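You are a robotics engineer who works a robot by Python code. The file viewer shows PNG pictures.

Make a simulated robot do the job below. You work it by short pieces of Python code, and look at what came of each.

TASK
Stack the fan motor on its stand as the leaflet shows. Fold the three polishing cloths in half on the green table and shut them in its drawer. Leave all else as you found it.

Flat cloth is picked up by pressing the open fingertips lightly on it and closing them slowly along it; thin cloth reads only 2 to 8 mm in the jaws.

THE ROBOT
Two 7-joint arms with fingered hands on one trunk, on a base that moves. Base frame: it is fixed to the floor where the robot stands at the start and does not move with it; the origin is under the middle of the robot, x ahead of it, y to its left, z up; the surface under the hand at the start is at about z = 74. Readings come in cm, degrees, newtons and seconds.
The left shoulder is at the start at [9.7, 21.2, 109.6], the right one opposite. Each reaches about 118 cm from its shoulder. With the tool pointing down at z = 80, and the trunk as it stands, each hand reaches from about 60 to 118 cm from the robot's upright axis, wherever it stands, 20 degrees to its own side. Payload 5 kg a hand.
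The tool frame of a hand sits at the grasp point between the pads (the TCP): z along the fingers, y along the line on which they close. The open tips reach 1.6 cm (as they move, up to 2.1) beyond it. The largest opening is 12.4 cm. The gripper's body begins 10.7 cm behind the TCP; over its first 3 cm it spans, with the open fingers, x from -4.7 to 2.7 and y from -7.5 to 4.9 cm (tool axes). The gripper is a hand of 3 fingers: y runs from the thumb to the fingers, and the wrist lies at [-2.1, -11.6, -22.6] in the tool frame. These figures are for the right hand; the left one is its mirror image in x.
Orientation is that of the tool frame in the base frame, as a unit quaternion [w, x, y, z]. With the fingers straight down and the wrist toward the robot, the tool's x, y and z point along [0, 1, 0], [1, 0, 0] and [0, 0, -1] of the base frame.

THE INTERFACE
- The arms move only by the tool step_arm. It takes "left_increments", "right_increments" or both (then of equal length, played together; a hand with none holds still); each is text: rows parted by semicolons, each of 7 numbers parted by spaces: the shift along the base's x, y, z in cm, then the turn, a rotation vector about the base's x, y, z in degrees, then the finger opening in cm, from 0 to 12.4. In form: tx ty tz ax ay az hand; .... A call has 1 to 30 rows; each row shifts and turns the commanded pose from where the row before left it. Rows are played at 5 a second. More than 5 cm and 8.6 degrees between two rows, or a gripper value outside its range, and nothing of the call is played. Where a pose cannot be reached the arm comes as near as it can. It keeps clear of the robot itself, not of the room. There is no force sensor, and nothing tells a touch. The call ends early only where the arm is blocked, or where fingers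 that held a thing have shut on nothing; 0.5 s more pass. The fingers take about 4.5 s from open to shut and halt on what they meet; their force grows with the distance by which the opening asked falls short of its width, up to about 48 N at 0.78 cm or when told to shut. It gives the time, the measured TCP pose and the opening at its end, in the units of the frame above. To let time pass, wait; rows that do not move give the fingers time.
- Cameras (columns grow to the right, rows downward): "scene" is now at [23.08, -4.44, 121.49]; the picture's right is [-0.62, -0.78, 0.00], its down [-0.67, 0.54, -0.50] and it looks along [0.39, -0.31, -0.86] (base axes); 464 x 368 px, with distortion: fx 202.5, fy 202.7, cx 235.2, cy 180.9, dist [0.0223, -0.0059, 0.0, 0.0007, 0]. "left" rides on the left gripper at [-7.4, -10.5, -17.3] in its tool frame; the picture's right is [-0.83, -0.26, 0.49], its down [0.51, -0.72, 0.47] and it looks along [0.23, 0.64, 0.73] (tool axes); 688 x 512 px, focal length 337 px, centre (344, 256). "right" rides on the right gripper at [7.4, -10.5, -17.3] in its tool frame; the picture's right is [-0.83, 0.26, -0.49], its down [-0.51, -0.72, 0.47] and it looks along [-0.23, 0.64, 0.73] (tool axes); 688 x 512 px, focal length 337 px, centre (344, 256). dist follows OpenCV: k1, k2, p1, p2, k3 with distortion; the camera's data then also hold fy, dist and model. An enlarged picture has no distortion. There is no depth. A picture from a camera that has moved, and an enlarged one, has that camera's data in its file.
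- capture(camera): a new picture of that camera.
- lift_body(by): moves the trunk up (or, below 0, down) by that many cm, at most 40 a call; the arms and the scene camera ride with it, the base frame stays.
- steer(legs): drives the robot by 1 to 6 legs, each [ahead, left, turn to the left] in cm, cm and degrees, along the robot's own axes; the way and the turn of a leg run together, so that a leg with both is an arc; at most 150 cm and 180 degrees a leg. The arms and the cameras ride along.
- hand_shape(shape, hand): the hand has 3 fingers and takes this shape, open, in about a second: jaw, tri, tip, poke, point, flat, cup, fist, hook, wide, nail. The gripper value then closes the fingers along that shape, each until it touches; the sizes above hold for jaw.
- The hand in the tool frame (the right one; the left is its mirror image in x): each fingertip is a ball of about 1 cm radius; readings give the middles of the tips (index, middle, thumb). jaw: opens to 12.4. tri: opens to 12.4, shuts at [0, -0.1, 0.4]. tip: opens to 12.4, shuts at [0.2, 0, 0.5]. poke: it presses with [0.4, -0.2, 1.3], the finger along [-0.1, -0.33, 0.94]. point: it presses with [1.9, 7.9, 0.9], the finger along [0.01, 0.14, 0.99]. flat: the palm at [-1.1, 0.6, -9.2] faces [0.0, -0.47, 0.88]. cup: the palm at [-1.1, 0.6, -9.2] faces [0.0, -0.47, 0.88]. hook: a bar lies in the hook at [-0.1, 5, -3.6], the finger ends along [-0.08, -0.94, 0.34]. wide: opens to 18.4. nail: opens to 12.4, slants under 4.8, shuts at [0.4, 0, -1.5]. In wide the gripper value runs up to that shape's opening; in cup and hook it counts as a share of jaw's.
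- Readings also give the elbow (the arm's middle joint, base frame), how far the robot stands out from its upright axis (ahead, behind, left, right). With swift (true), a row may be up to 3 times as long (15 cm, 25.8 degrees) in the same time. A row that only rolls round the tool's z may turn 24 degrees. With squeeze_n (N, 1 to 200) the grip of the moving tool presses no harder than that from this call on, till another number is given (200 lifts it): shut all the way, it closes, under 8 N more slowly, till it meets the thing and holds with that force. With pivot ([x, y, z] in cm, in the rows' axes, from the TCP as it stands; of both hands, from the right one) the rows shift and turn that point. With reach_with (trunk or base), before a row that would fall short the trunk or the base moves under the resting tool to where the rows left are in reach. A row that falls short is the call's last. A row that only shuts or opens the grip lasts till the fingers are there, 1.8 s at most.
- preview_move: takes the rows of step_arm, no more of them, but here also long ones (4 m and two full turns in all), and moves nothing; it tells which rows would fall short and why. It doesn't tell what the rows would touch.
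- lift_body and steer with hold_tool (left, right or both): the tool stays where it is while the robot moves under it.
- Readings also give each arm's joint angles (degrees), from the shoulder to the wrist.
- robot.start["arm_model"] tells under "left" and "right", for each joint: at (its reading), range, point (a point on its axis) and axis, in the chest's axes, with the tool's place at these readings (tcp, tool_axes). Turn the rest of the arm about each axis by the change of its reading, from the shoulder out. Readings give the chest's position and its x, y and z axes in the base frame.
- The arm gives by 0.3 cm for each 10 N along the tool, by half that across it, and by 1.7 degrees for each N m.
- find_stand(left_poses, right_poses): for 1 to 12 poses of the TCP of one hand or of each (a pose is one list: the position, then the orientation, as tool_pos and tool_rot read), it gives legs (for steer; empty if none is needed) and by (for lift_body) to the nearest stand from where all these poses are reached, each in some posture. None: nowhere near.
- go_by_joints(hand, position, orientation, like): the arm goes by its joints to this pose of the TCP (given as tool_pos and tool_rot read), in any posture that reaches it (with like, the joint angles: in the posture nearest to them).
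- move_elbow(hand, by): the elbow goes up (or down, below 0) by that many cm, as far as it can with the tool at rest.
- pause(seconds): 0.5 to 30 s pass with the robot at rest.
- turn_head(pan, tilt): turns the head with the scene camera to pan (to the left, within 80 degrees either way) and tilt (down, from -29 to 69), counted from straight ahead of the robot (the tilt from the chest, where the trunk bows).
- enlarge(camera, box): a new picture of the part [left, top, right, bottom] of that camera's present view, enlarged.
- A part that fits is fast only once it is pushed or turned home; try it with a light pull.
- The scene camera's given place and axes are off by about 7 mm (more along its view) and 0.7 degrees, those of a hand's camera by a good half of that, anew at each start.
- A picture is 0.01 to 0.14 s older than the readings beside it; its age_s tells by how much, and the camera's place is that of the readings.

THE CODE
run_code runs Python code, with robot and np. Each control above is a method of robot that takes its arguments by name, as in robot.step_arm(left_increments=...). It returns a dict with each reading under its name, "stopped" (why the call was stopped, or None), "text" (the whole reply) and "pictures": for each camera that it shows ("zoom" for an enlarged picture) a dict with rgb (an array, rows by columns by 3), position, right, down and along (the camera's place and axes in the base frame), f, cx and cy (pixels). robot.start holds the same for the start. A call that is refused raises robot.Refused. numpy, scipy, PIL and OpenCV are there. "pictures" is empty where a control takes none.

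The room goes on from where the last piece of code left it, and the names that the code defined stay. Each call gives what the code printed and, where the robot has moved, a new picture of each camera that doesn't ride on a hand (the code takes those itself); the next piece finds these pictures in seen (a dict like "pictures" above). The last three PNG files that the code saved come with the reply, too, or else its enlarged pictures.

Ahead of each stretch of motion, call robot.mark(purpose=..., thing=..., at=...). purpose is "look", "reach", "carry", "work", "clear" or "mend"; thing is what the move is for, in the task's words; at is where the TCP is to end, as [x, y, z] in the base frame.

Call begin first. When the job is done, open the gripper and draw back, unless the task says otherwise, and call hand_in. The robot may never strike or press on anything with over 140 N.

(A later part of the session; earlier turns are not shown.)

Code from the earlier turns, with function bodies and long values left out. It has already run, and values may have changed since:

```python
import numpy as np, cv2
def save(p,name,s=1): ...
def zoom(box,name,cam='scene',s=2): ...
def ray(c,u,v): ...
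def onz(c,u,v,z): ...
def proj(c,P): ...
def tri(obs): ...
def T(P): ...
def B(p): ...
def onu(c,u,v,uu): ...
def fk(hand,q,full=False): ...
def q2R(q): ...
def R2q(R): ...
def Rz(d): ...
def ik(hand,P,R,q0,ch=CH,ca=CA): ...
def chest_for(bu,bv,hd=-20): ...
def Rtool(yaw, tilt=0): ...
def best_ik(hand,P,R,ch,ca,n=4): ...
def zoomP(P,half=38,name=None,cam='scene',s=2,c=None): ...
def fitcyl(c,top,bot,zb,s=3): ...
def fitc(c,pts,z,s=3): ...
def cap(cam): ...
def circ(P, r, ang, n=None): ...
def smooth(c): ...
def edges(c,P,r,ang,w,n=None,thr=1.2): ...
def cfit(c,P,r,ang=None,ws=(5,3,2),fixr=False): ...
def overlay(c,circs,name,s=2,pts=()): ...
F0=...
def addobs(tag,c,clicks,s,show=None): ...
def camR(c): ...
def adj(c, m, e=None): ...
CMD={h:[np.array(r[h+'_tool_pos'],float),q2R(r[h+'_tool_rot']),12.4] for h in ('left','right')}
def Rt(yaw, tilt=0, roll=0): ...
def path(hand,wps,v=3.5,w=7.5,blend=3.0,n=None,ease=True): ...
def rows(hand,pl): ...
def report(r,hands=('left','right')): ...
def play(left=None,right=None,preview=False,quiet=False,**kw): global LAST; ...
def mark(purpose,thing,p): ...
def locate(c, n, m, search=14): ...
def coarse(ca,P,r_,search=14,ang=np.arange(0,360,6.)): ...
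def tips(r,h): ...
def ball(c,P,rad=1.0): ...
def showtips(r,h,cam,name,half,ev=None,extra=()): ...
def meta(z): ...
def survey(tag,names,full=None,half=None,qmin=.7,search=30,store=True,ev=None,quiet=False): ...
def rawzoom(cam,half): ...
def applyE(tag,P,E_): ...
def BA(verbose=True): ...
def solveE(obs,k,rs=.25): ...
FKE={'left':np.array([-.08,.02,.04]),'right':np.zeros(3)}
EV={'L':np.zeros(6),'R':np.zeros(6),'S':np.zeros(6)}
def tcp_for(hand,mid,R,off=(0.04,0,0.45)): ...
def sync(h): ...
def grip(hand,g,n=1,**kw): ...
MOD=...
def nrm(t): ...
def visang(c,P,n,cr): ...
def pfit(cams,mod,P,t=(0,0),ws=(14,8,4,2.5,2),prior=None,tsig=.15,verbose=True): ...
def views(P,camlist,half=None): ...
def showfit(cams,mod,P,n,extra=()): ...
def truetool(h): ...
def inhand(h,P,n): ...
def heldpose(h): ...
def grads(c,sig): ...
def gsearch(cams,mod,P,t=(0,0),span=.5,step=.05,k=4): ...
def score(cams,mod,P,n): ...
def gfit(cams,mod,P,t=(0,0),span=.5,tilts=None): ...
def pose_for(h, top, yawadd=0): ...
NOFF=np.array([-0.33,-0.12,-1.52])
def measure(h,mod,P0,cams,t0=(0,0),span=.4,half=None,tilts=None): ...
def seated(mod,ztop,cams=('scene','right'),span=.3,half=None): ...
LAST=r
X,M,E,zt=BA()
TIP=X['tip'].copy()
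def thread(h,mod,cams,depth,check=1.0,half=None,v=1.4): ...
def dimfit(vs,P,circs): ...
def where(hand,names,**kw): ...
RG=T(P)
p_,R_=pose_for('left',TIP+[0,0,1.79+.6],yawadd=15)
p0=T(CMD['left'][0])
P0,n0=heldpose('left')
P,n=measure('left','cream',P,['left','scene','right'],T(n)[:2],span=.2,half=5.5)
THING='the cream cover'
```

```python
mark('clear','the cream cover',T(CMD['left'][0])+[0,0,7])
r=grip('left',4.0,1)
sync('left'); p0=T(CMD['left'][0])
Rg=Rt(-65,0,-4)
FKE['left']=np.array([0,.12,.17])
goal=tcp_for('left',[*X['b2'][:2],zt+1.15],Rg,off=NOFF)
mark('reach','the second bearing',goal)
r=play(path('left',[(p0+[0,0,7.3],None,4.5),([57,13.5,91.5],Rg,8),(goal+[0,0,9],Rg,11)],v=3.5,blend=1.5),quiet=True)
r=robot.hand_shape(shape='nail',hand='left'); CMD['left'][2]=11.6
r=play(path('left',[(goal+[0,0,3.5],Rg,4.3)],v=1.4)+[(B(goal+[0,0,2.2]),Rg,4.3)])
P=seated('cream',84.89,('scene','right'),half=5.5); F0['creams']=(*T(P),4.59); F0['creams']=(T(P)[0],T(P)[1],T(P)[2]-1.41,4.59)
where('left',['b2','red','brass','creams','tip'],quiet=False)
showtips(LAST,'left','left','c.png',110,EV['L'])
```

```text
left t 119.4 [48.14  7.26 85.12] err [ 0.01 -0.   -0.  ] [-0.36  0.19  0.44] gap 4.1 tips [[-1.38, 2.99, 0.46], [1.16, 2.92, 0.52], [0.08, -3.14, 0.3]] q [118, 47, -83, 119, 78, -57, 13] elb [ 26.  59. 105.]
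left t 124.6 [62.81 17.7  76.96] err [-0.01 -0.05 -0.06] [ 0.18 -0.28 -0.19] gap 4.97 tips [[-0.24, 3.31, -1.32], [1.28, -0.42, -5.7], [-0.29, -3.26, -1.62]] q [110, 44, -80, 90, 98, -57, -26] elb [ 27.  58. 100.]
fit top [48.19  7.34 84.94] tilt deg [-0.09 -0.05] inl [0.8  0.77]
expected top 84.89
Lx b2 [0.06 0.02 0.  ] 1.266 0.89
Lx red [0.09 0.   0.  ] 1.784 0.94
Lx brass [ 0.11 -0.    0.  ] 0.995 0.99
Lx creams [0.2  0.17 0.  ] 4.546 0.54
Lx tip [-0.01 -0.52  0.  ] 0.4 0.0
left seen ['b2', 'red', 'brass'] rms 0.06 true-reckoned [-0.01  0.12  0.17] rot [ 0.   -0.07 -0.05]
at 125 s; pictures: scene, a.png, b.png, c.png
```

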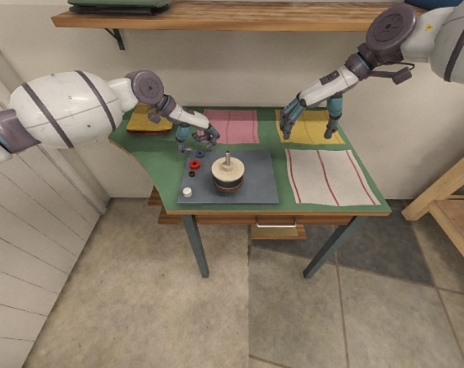

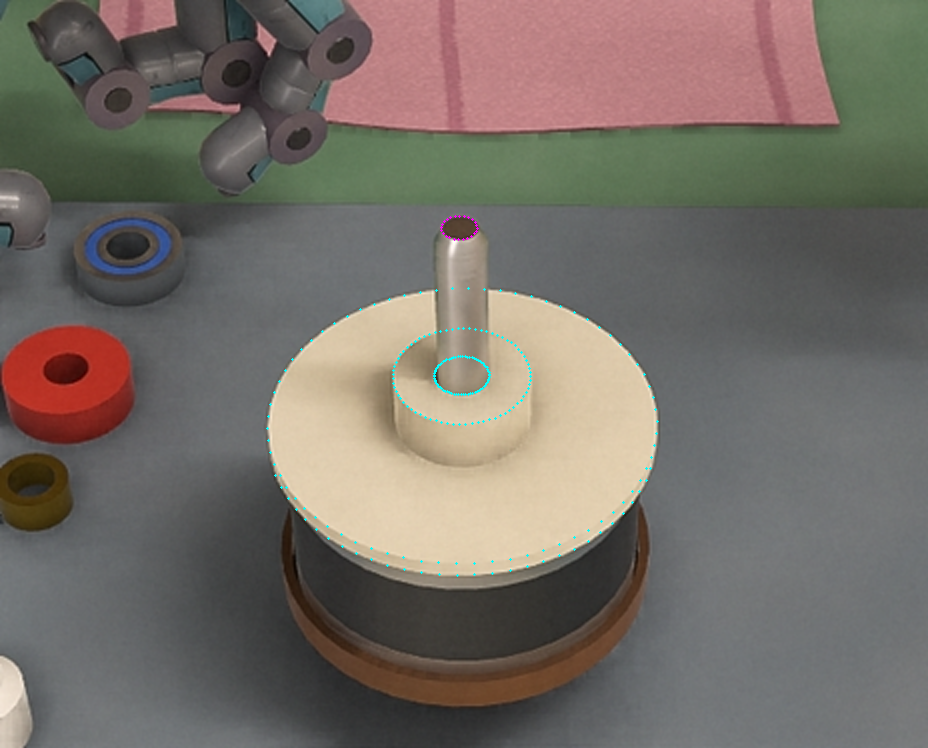

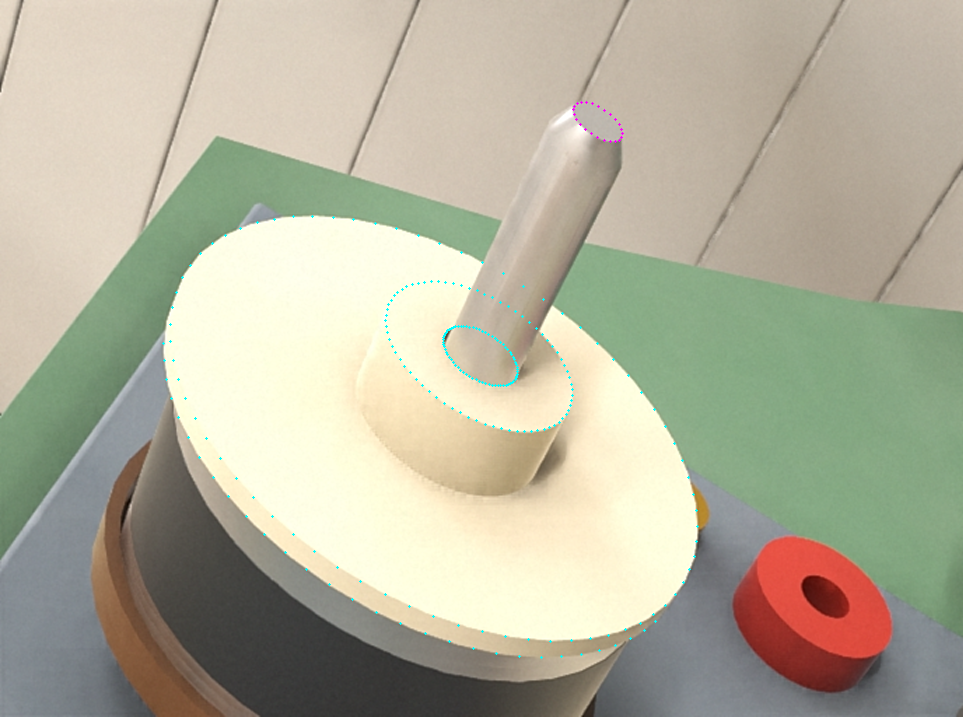

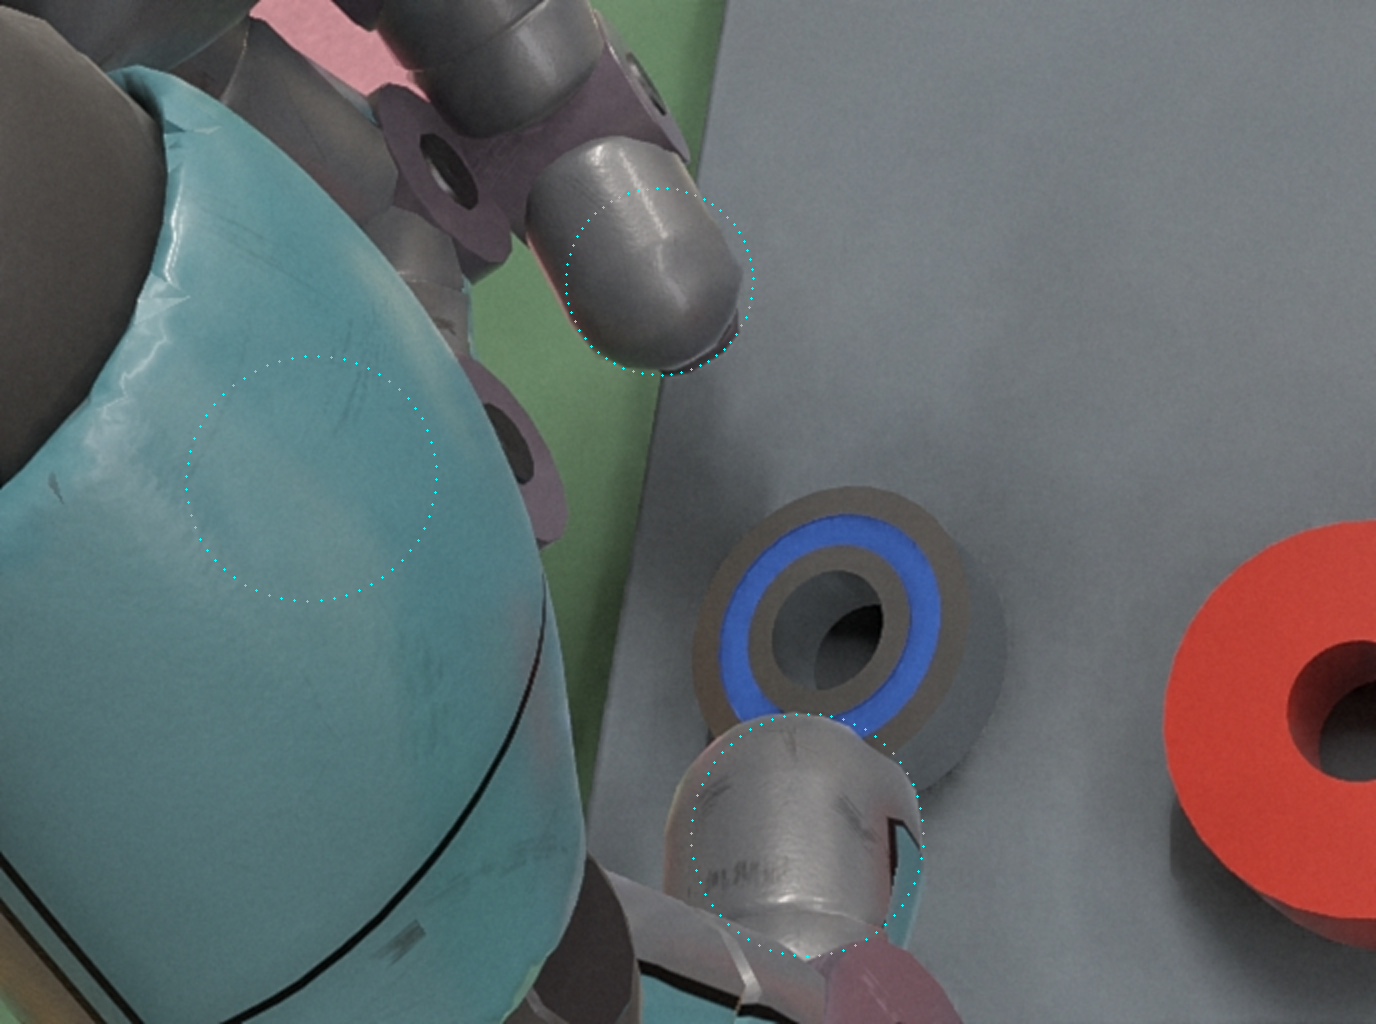

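```python
def picknail(name,mod,Rg,opening,hz=1.09,squeeze=5,cams=('left','scene','right'),off=None):
    sync('left')
    goal=tcp_for('left',[*X[name][:2],zt+hz],Rg,off=NOFF if off is None else off)
    r=play(path('left',[(goal,Rg,opening)],v=.8))
    r=grip('left',0,1,squeeze_n=squeeze)
    mark('carry',THING,TIP+[0,0,.5])
    r=play(path('left',[(goal+[0,0,3.2],Rg,0)],v=.8,ease=False))
    ty=T(Rg[:,1])[:2]
    return measure('left',mod,B(X[name]+[0,0,3.15]),cams,tilts=[(0,0),-.12*ty,.1*ty])
THING='the second bearing'
P,n=picknail('b2','b',Rg,4.3,cams=('left','scene'))
```

```text
left t 125.9 [62.82 17.8  74.86] err [-0.01  0.05  0.1 ] [ 0.26  0.12 -0.2 ] gap 4.32 tips [[-0.41, 3.15, -1.59], [1.28, -0.42, -5.7], [-0.26, -3.19, -1.74]] q [110, 44, -81, 89, 98, -55, -27] elb [ 27.  57. 100.]
left t 127.4 [62.8  17.79 74.87] err [-0.03  0.04  0.11] [ 0.21  0.23 -0.19] gap 2.52 tips [[-0.52, 2.1, -1.5], [1.35, -0.42, -6.15], [-0.25, -2.5, -1.68]] q [110, 44, -81, 89, 98, -55, -27] elb [ 27.  57. 100.]
left t 128.8 [62.87 17.81 78.07] err [0.04 0.06 0.11] [ 0.26  0.12 -0.2 ] gap 2.34 tips [[-0.54, 2.15, -1.34], [1.34, -0.45, -6.8], [-0.24, -2.37, -1.56]] q [111, 44, -80, 90, 99, -58, -26] elb [ 27.  58. 101.]
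fit top [62.58 18.   79.32] tilt deg [-3.99  4.71] inl [0.5  0.82]
in hand (array([-0.3 , -0.2 , -1.05]), array([-0.1 , -0.11, -0.99]))
at 129 s; pictures: scene, a.png, b.png
```

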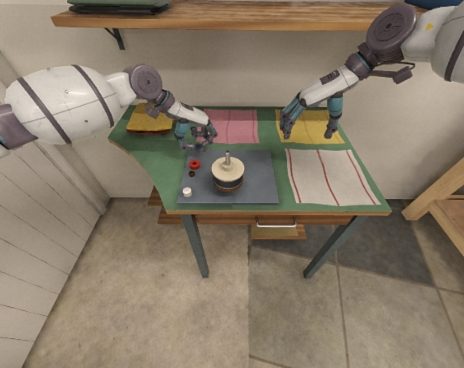

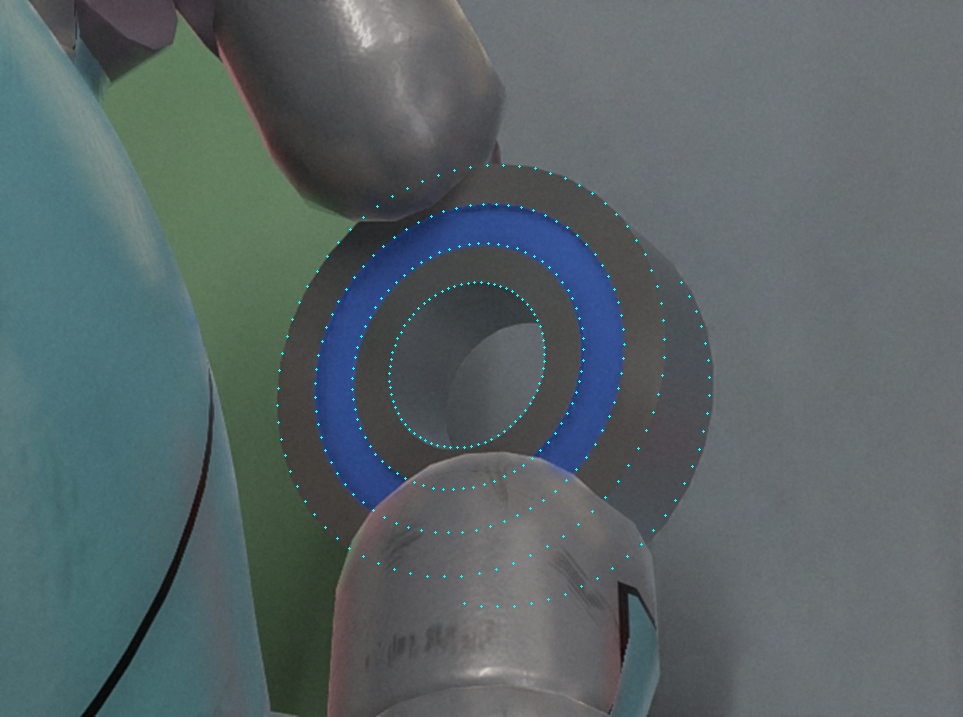

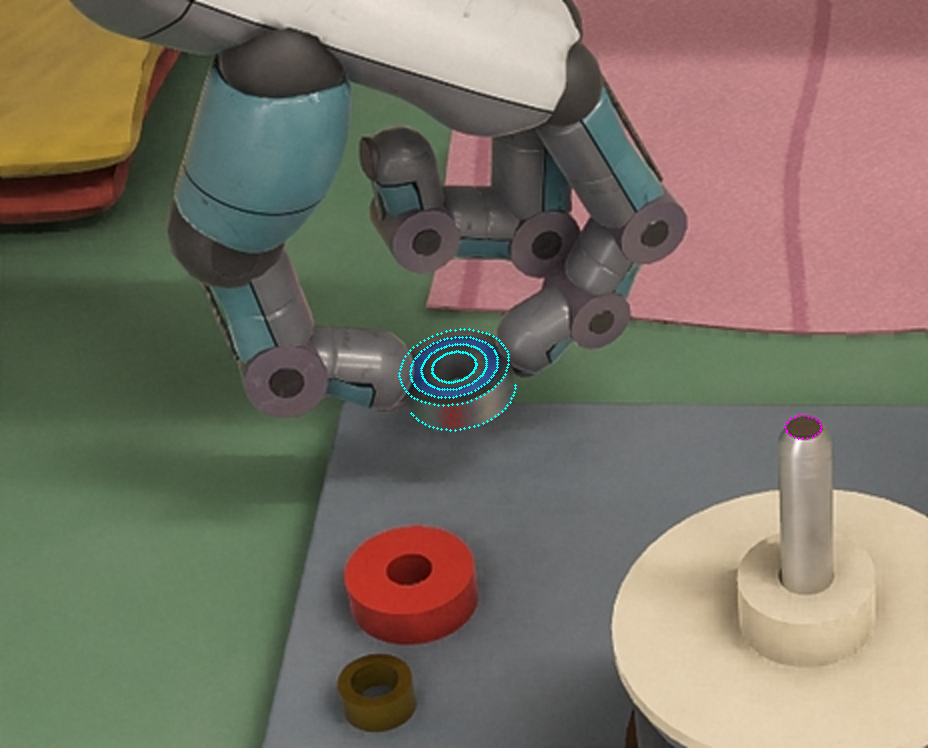

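```python
def tohover(mod,yawadd=0,via=None):
    H=MOD[mod]['h']
    sync('left')
    p_,R_=pose_for('left',TIP+[0,0,H+.6],yawadd=yawadd)
    p_=p_-(np.array([.12,.08,.08])-FKE['left'])
    p0=T(CMD['left'][0]); d=p0[:2]-p_[:2]; d=d/np.linalg.norm(d)
    mark('carry',THING,p_)
    r=play(path('left',[([*(p0[:2]-1.5*d),p_[2]-3],None,0),([*(p_[:2]+5*d),p_[2]+1.3],R_,0),([*(p_[:2]+1.2*d),p_[2]+1.0],R_,0),(p_,R_,0)],v=3,blend=1.5))
    EV['L'][:3]=B([.12,.08,.08]);EV['L'][3:]=0;FKE['left']=np.array([.12,.08,.08])
    where('left',['creams']+[n for n in ('brass','red','cap2') if n not in GONE],search=20)
    P0,n0=heldpose('left'); print(T(P0),T(n0))
    P,n=measure('left',mod,P0,['left','scene','right'],T(n0)[:2],span=.3);print('bottom',T(P-H*n)); return P,n
GONE=set()
P,n=tohover('b',yawadd=10)
```

```text
left t 131.3 [48.26  7.26 89.63] err [-0.06 -0.03 -0.11] [-0.19 -0.2   0.08] gap 2.34 tips [[-0.54, 2.15, -1.34], [1.34, -0.45, -6.8], [-0.24, -2.37, -1.56]] q [123, 44, -83, 115, 87, -64, 18] elb [ 28.  57. 108.]
left seen ['brass', 'red'] rms 0.05 true-reckoned [0.12 0.1  0.11] rot [ 0.03 -0.08  0.07]
[48.17  7.32 90.83] [-0.  0.  1.]
fit top [48.21  7.25 90.74] tilt deg [-0.66 -0.37] inl [0.44 0.76 0.33]
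in hand (array([-0.3 , -0.11, -0.98]), array([-0.11, -0.1 , -0.99]))
bottom [48.22  7.25 89.77]
at 131 s; pictures: scene, a.png, b.png, c.png
```

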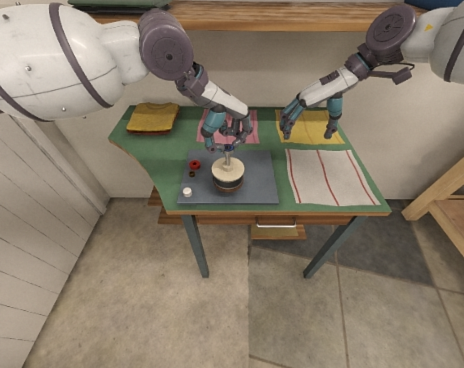

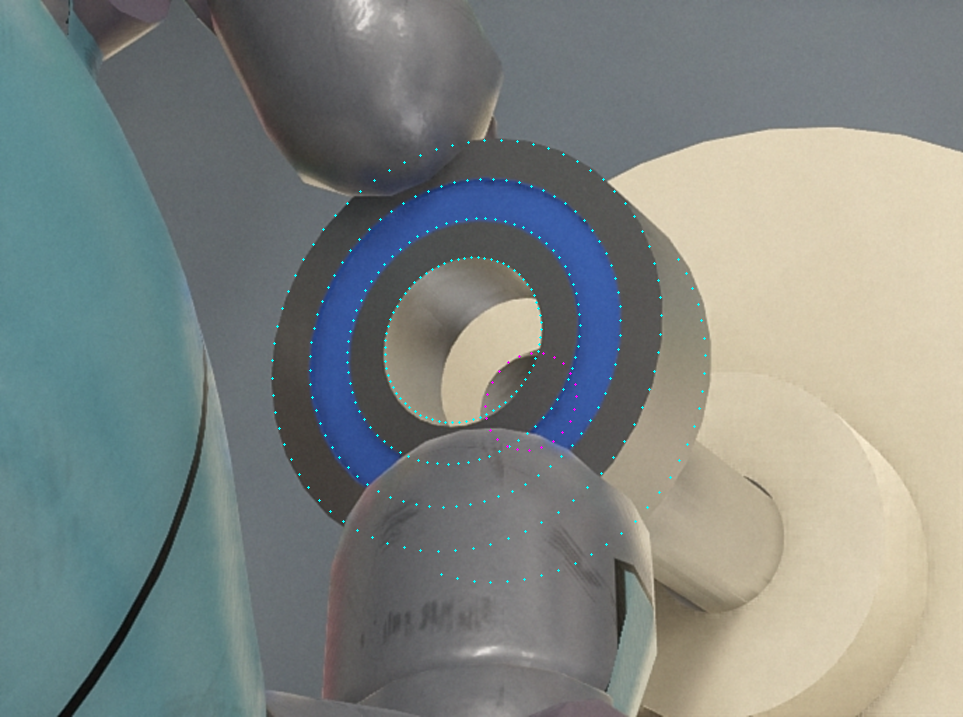

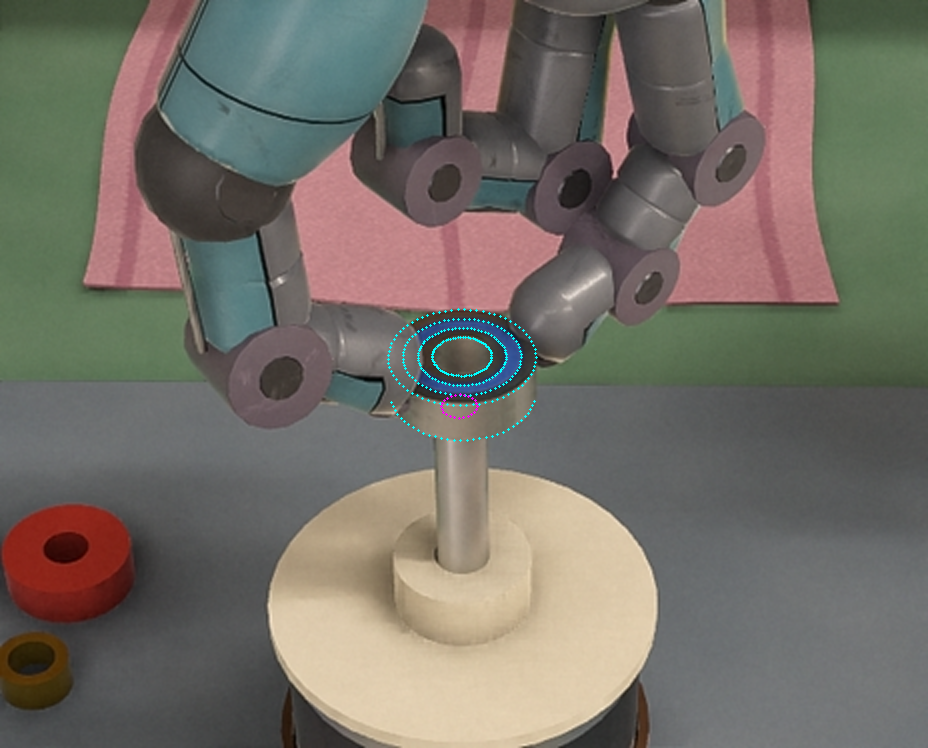

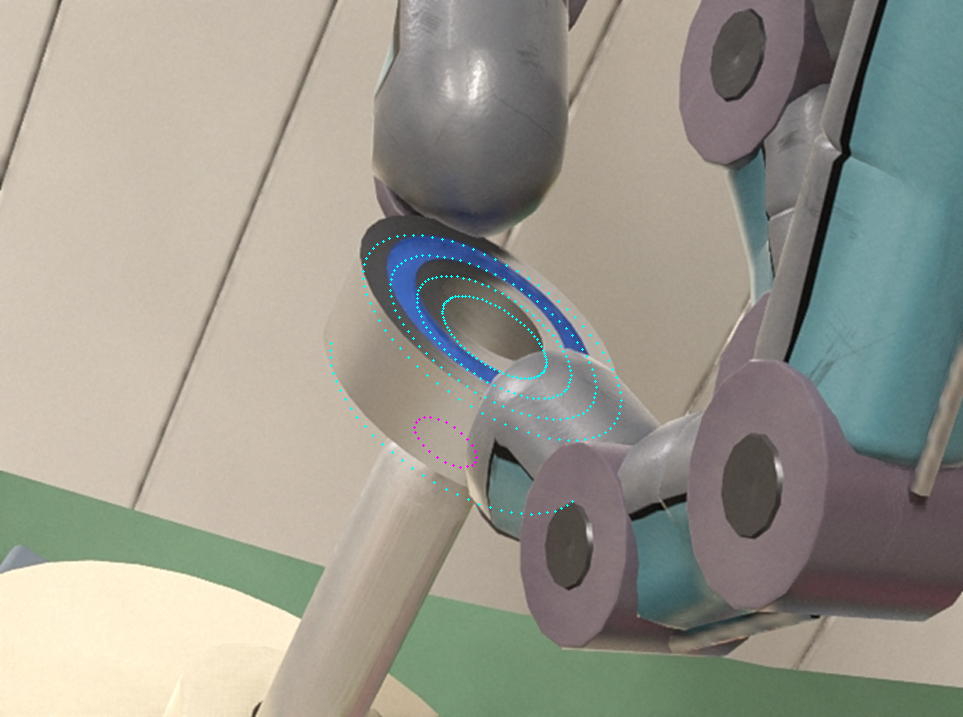

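```python
def measure3(h,mod,P0,t0=(0,0),span=.35,half=None,cams=('left','scene','right')):
    vs=views(P0-[0,0,.4],cams,half); m=MOD[mod]; best=None
    starts=[]
    for sub in ([1,2],[0,2],[0,1,2]):
        for P1 in gsearch([vs[i] for i in sub],m,P0,t0,span,step=.05,k=2):
            P2,n2,t2=pfit([vs[i] for i in sub],m,P1,t0,ws=(6,4,2,2),verbose=False)
            P2,n2,t2=pfit(vs,m,P2,t2,ws=(5,3,2,2),verbose=False); s=score(vs,m,P2,n2)
            if best is None or s.sum()>best[0].sum(): best=(s,P2,n2,t2)
    s,P,n,t=best; print('fit top',T(P),'tilt deg',np.degrees(t),'inl',s,'bottom',T(P-m['h']*n)); showfit(vs,m,P,n); inhand(h,P,n); return P,n
P,n=measure3('left','b',P)
```

```text
fit top [48.21  7.25 90.75] tilt deg [-0.72 -0.53] inl [0.43 0.77 0.33] bottom [48.22  7.26 89.78]
in hand (array([-0.3 , -0.11, -0.98]), array([-0.11, -0.1 , -0.99]))
at 131 s; pictures: a.png, b.png, c.png
```

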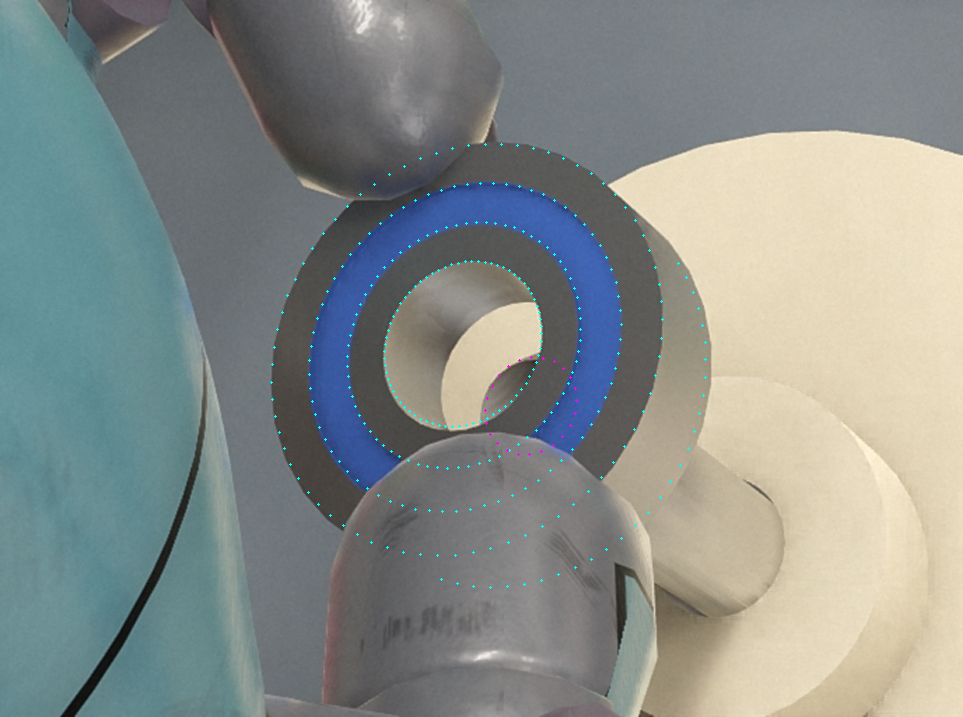

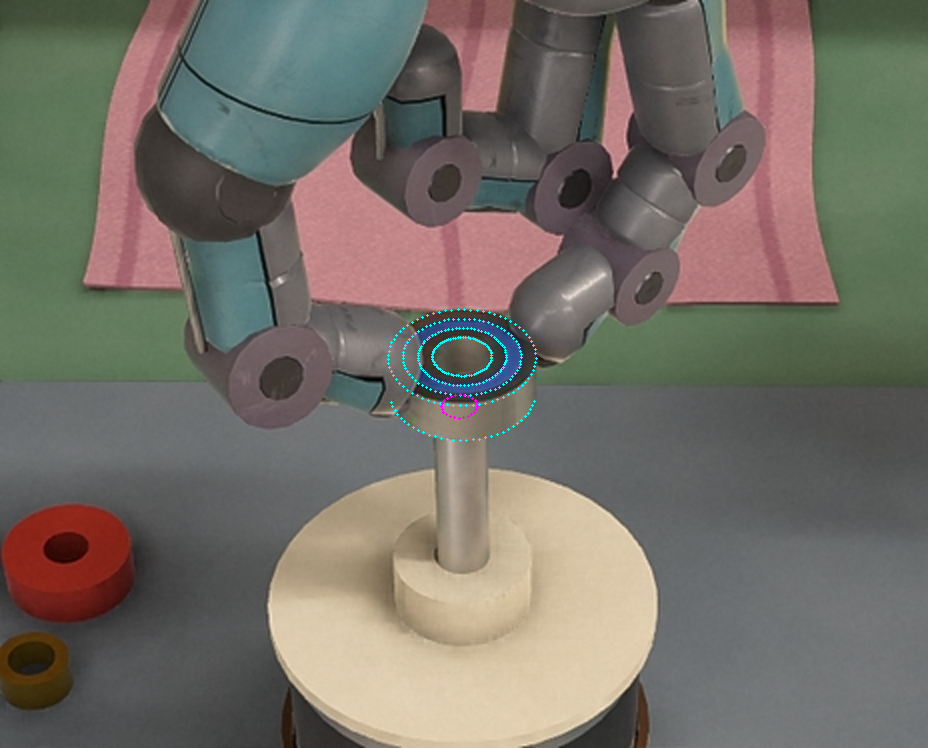

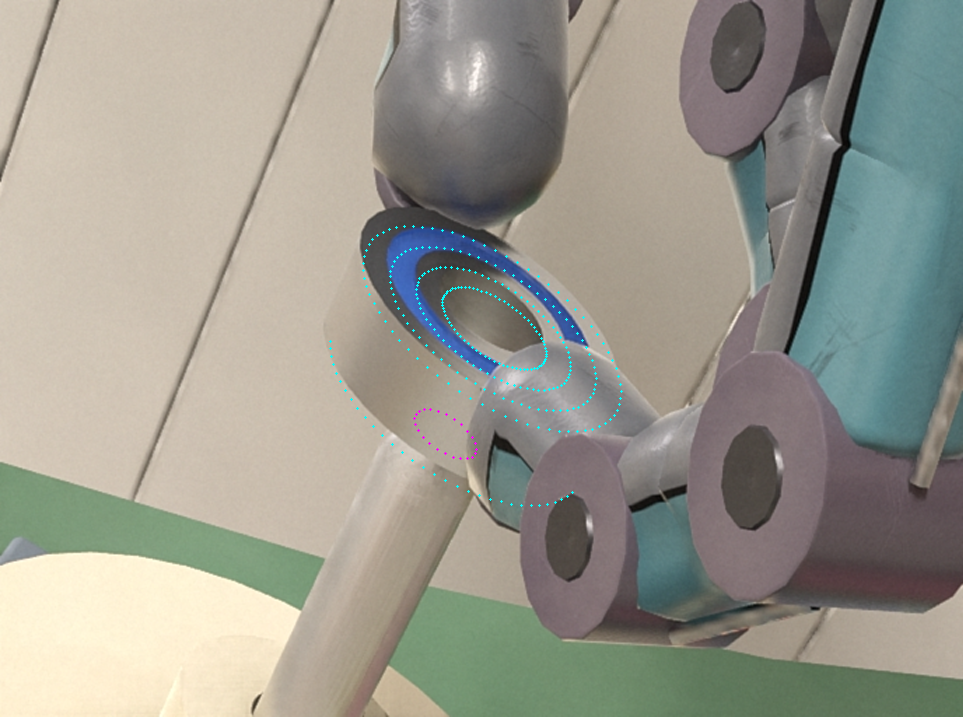

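```python
vs=views(P-[0,0,.4],['left','scene','right'])
for d in ([-.15,.05,.2],[-.1,.1,.15],[-.2,0,.15]):
  for sub in ([1,2],[0,2],[0,1,2]):
    P2,n2,t2=pfit([vs[i] for i in sub],MOD['b'],P+B(d),(0,0),ws=(5,3,2,2),verbose=False); print(d,sub,T(P2),np.degrees(t2),score(vs,MOD['b'],P2,n2))
survey('Rx',['b2','red','creams'],store=False,ev=EV['R'],search=10)
```

```text
[-0.15, 0.05, 0.2] [1, 2] [48.07  7.25 90.89] [0.52 0.11] [0.2  0.79 0.49]
[-0.15, 0.05, 0.2] [0, 2] [48.07  7.32 91.  ] [ 0.69 -0.08] [0.63 0.18 0.29]
[-0.15, 0.05, 0.2] [0, 1, 2] [48.13  7.28 90.88] [-0.16 -0.56] [0.48 0.42 0.36]
[-0.1, 0.1, 0.15] [1, 2] [48.09  7.26 90.88] [0.4  0.15] [0.21 0.78 0.61]
[-0.1, 0.1, 0.15] [0, 2] [48.13  7.29 90.87] [1.1  0.15] [0.44 0.49 0.48]
[-0.1, 0.1, 0.15] [0, 1, 2] [48.13  7.28 90.87] [0.96 0.15] [0.43 0.53 0.47]
[-0.2, 0, 0.15] [1, 2] [48.09  7.26 90.88] [0.4  0.15] [0.21 0.78 0.6 ]
[-0.2, 0, 0.15] [0, 2] [48.11  7.28 90.87] [0.24 0.21] [0.2  0.66 0.61]
[-0.2, 0, 0.15] [0, 1, 2] [48.09  7.27 90.88] [0.4  0.11] [0.22 0.75 0.61]
Rx b2 [-0.11 -0.44  0.  ] 1.313 0.07
Rx red [-0.    0.01  0.  ] 1.795 0.97
Rx creams [0.01 0.04 0.  ] 4.59 0.9
at 131 s; pictures: 691_zoom.png, 692_zoom.png, 693_zoom.png
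```

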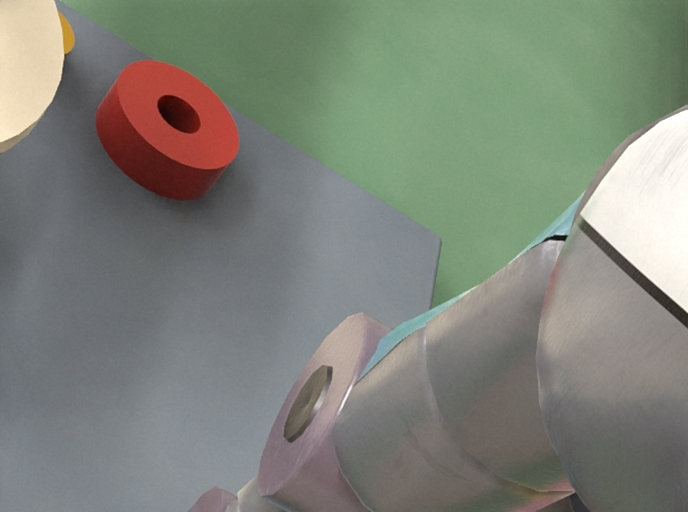

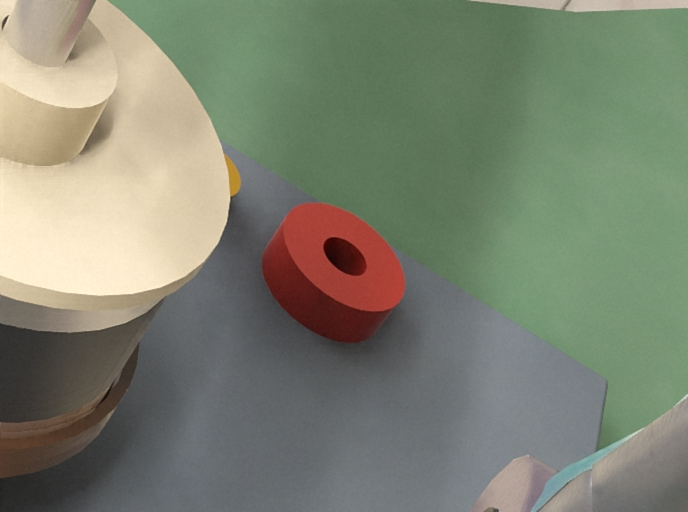

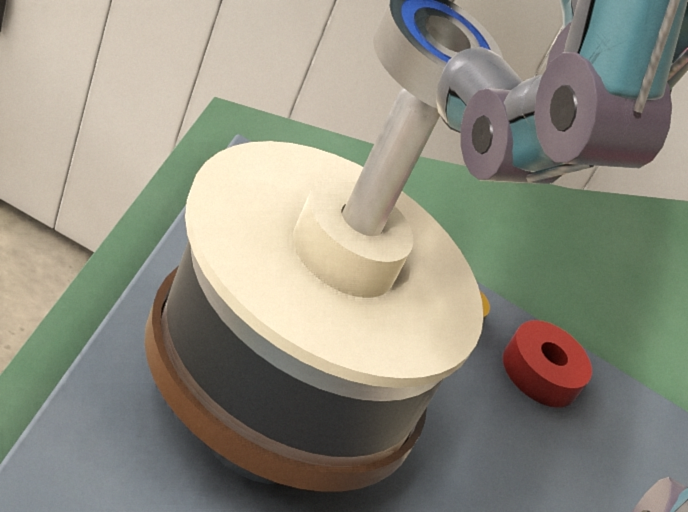

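```python
inhand('left',B([48.10,7.27,90.88]),nrm(np.radians([.4,.1])))
ok=thread('left','b',['scene','right'],89.34-(84.94+.97)-.03,check=0.6,v=1.0); print(ok)
```

```text
in hand (array([-0.39, -0.2 , -1.1 ]), array([-0.09, -0.1 , -0.99]))
left t 132.4 [48.45  7.31 87.52] err [-0.   -0.04 -0.09] [-0.33 -0.21  0.08] gap 2.34 tips [[-0.54, 2.15, -1.34], [1.34, -0.45, -6.8], [-0.24, -2.37, -1.56]] q [122, 44, -83, 115, 85, -63, 17] elb [ 28.  57. 107.]
[48.29  7.32 88.77] [-0.  0.  1.]
fit top [48.27  7.32 88.75] tilt deg [-0.   -0.14] inl [0.73 0.51]
in hand (array([-0.4 , -0.21, -1.08]), array([-0.09, -0.1 , -0.99]))
left t 133.6 [48.41  7.32 84.68] err [-0.   -0.05 -0.12] [-0.19 -0.21  0.08] gap 2.34 tips [[-0.54, 2.15, -1.34], [1.34, -0.45, -6.8], [-0.24, -2.37, -1.56]] q [120, 44, -85, 115, 83, -61, 18] elb [ 28.  57. 106.]
fit top [48.26  7.32 85.94] tilt deg [ 0.02 -0.32] inl [0.59 0.56]
in hand (array([-0.38, -0.19, -1.11]), array([-0.09, -0.09, -0.99]))
True
at 134 s; pictures: scene, a.png, b.png
```

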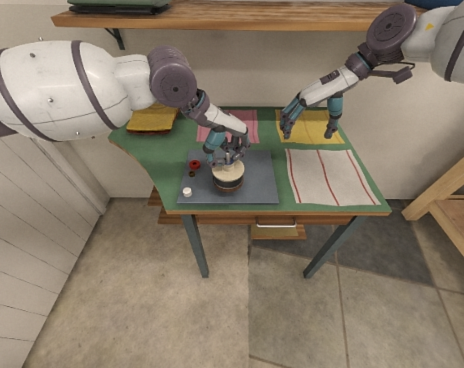

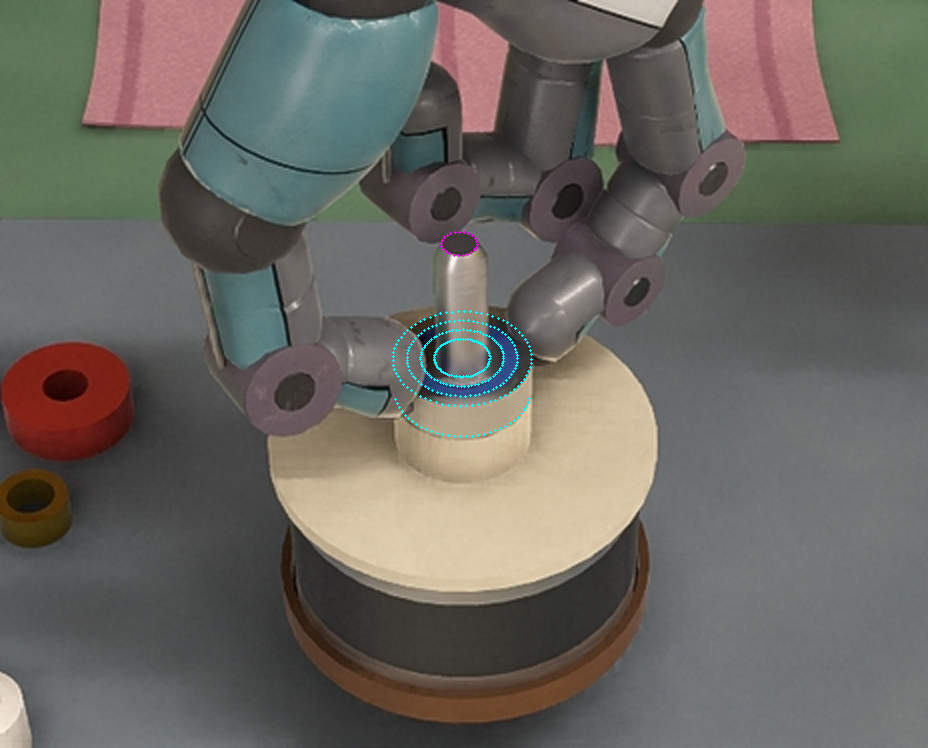

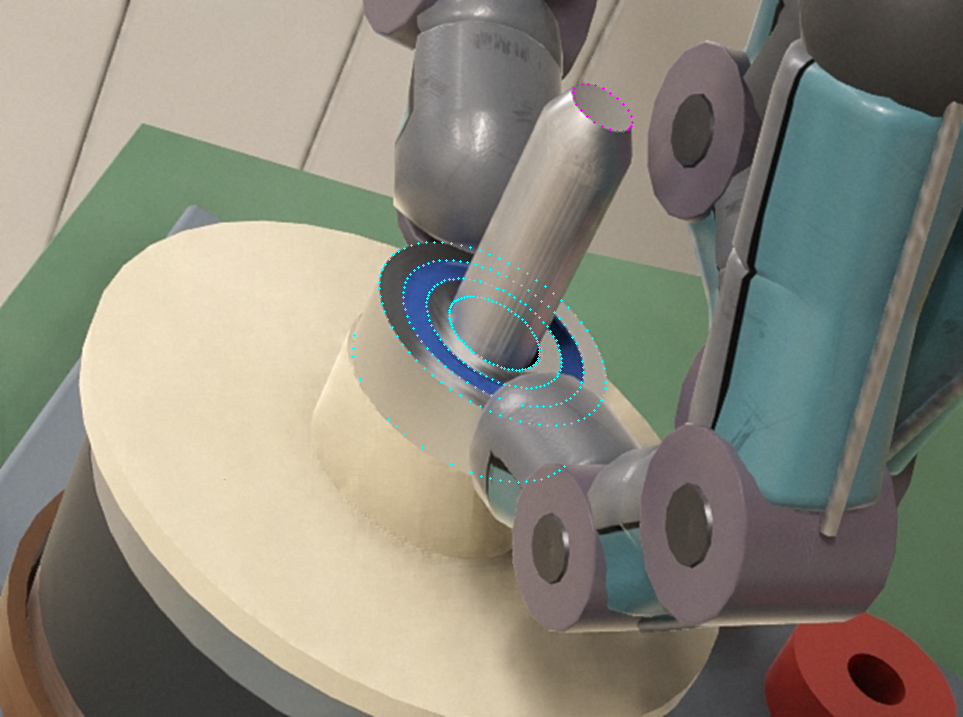

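```python
def release_and_go(opening,name,Rg,op2,up,hover=2.0,what=''):
    mark('clear',THING,T(CMD['left'][0])+[0,0,up])
    r=grip('left',opening,1)
    sync('left'); p0=T(CMD['left'][0])
    FKE['left']=np.array([0,.08,.17])
    goal=tcp_for('left',[*X[name][:2],zt+1.12],Rg,off=NOFF)
    mark('reach',what,goal)
    r=play(path('left',[(p0+[0,0,up],None,opening),([goal[0],goal[1],p0[2]+up-1.5],Rg,op2),(goal+[0,0,hover],Rg,op2)],v=3.5,blend=1.5))
Rg=Rt(-75,0,-3)
release_and_go(4.2,'brass',Rg,3.1,6.5,what='the brass spacer')
P=seated('b',84.94+.97,half=3.5)
where('left',['brass','red','creams','cap2','tip'],quiet=False)
showtips(LAST,'left','left','c.png',110,EV['L'])
```

```text
left t 135.0 [48.38  7.31 84.72] err [-0.03 -0.06 -0.08] [-0.19 -0.21  0.08] gap 4.07 tips [[-0.37, 3.14, -1.38], [1.28, -0.44, -5.83], [-0.26, -3.24, -1.62]] q [120, 44, -85, 115, 83, -61, 18] elb [ 28.  57. 106.]
left t 137.7 [53.22 19.23 76.77] err [ 0.03  0.04 -0.03] [-0.01 -0.02 -0.16] gap 3.24 tips [[-0.39, 2.6, -1.51], [1.23, -0.44, -5.58], [-0.3, -2.67, -1.72]] q [109, 53, -81, 103, 100, -57, -32] elb [ 22.  62. 101.]
fit top [48.22  7.37 85.93] tilt deg [-0.05 -0.2 ] inl [0.73 0.69]
expected top 85.91
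Lx brass [0.12 0.03 0.  ] 0.993 0.77
Lx red [0.14 0.04 0.  ] 1.802 0.3
Lx creams [0.16 0.13 0.  ] 4.574 0.87
Lx cap2 [0.18 0.01 0.  ] 0.794 0.8
Lx tip [0.03 0.36 0.  ] 0.49 0.04
left seen ['brass', 'creams', 'cap2'] rms 0.39 true-reckoned [-0.05  0.12  0.22] rot [ 0.07 -0.21 -0.02]
at 138 s; pictures: scene, a.png, b.png, c.png
```

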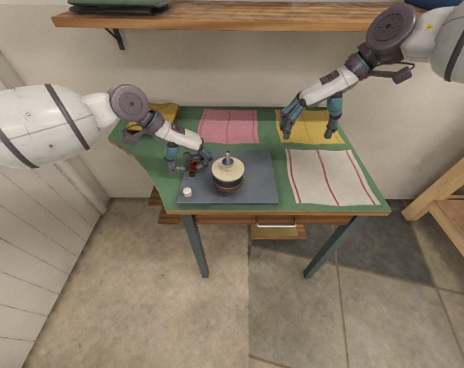

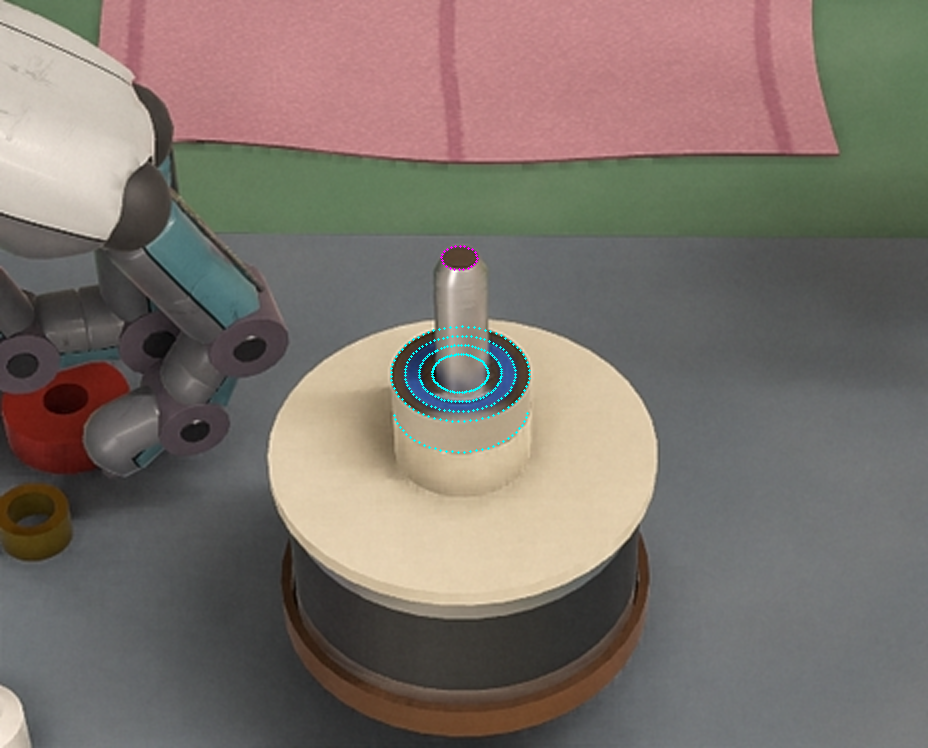

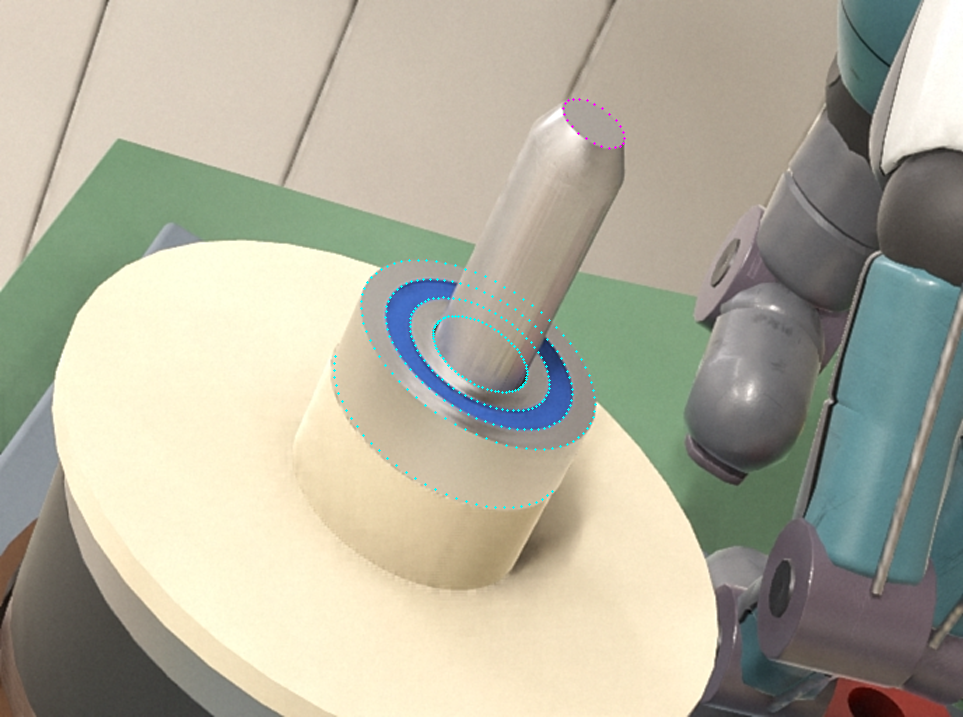

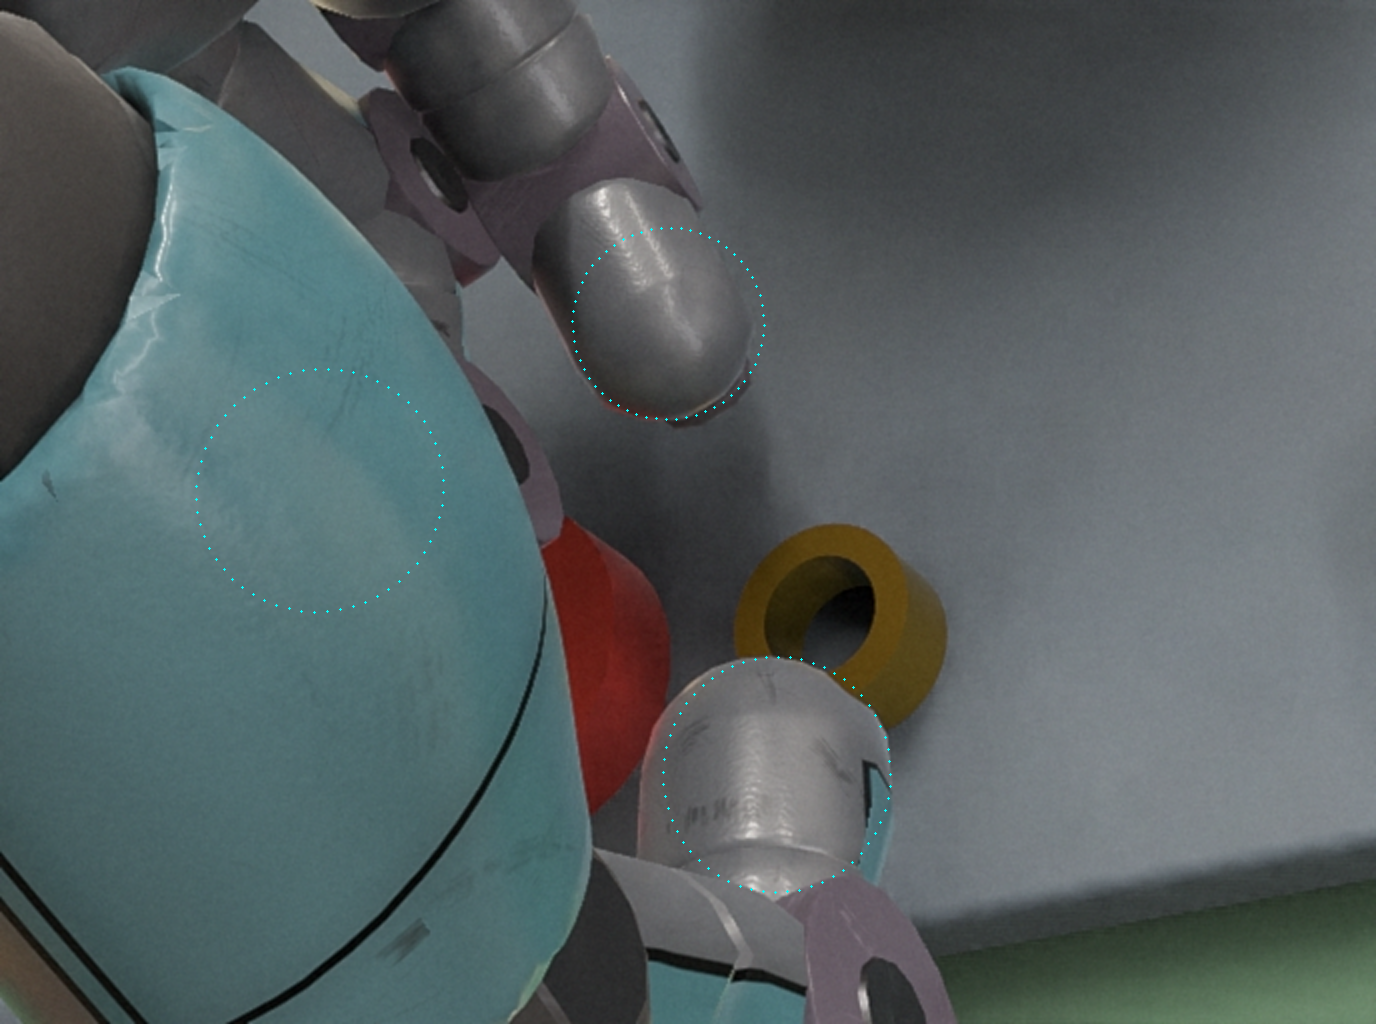

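```python
THING='the brass spacer'
P,n=picknail('brass','brass',Rg,3.1,hz=1.1,squeeze=4,cams=('left','scene'),off=np.array([-.33,-.1,-1.56]))
```

```text
left t 138.9 [53.2  19.16 74.75] err [-0.04 -0.01  0.06] [0.11 0.01 0.3 ] gap 3.24 tips [[-0.39, 2.6, -1.51], [1.23, -0.44, -5.58], [-0.3, -2.67, -1.72]] q [108, 52, -81, 103, 99, -56, -32] elb [ 22.  62. 100.]
left t 140.6 [53.19 19.16 74.75] err [-0.05 -0.01  0.06] [0.11 0.01 0.3 ] gap 1.4 tips [[-0.52, 1.49, -1.43], [1.24, -0.49, -6.32], [-0.21, -1.93, -1.7]] q [108, 52, -81, 103, 99, -56, -32] elb [ 22.  62. 100.]
left t 141.9 [53.22 19.13 77.92] err [-0.02 -0.04  0.03] [0.11 0.01 0.3 ] gap 1.15 tips [[-0.5, 1.51, -1.57], [1.31, -0.43, -6.67], [-0.33, -1.88, -1.6]] q [110, 53, -81, 104, 101, -57, -30] elb [ 22.  63. 102.]
fit top [52.8  19.33 78.92] tilt deg [-6.34  0.67] inl [0.58 0.78]
in hand (array([-0.37, -0.18, -0.77]), array([-0.15, -0.04, -0.99]))
at 142 s; pictures: scene, a.png, b.png
```

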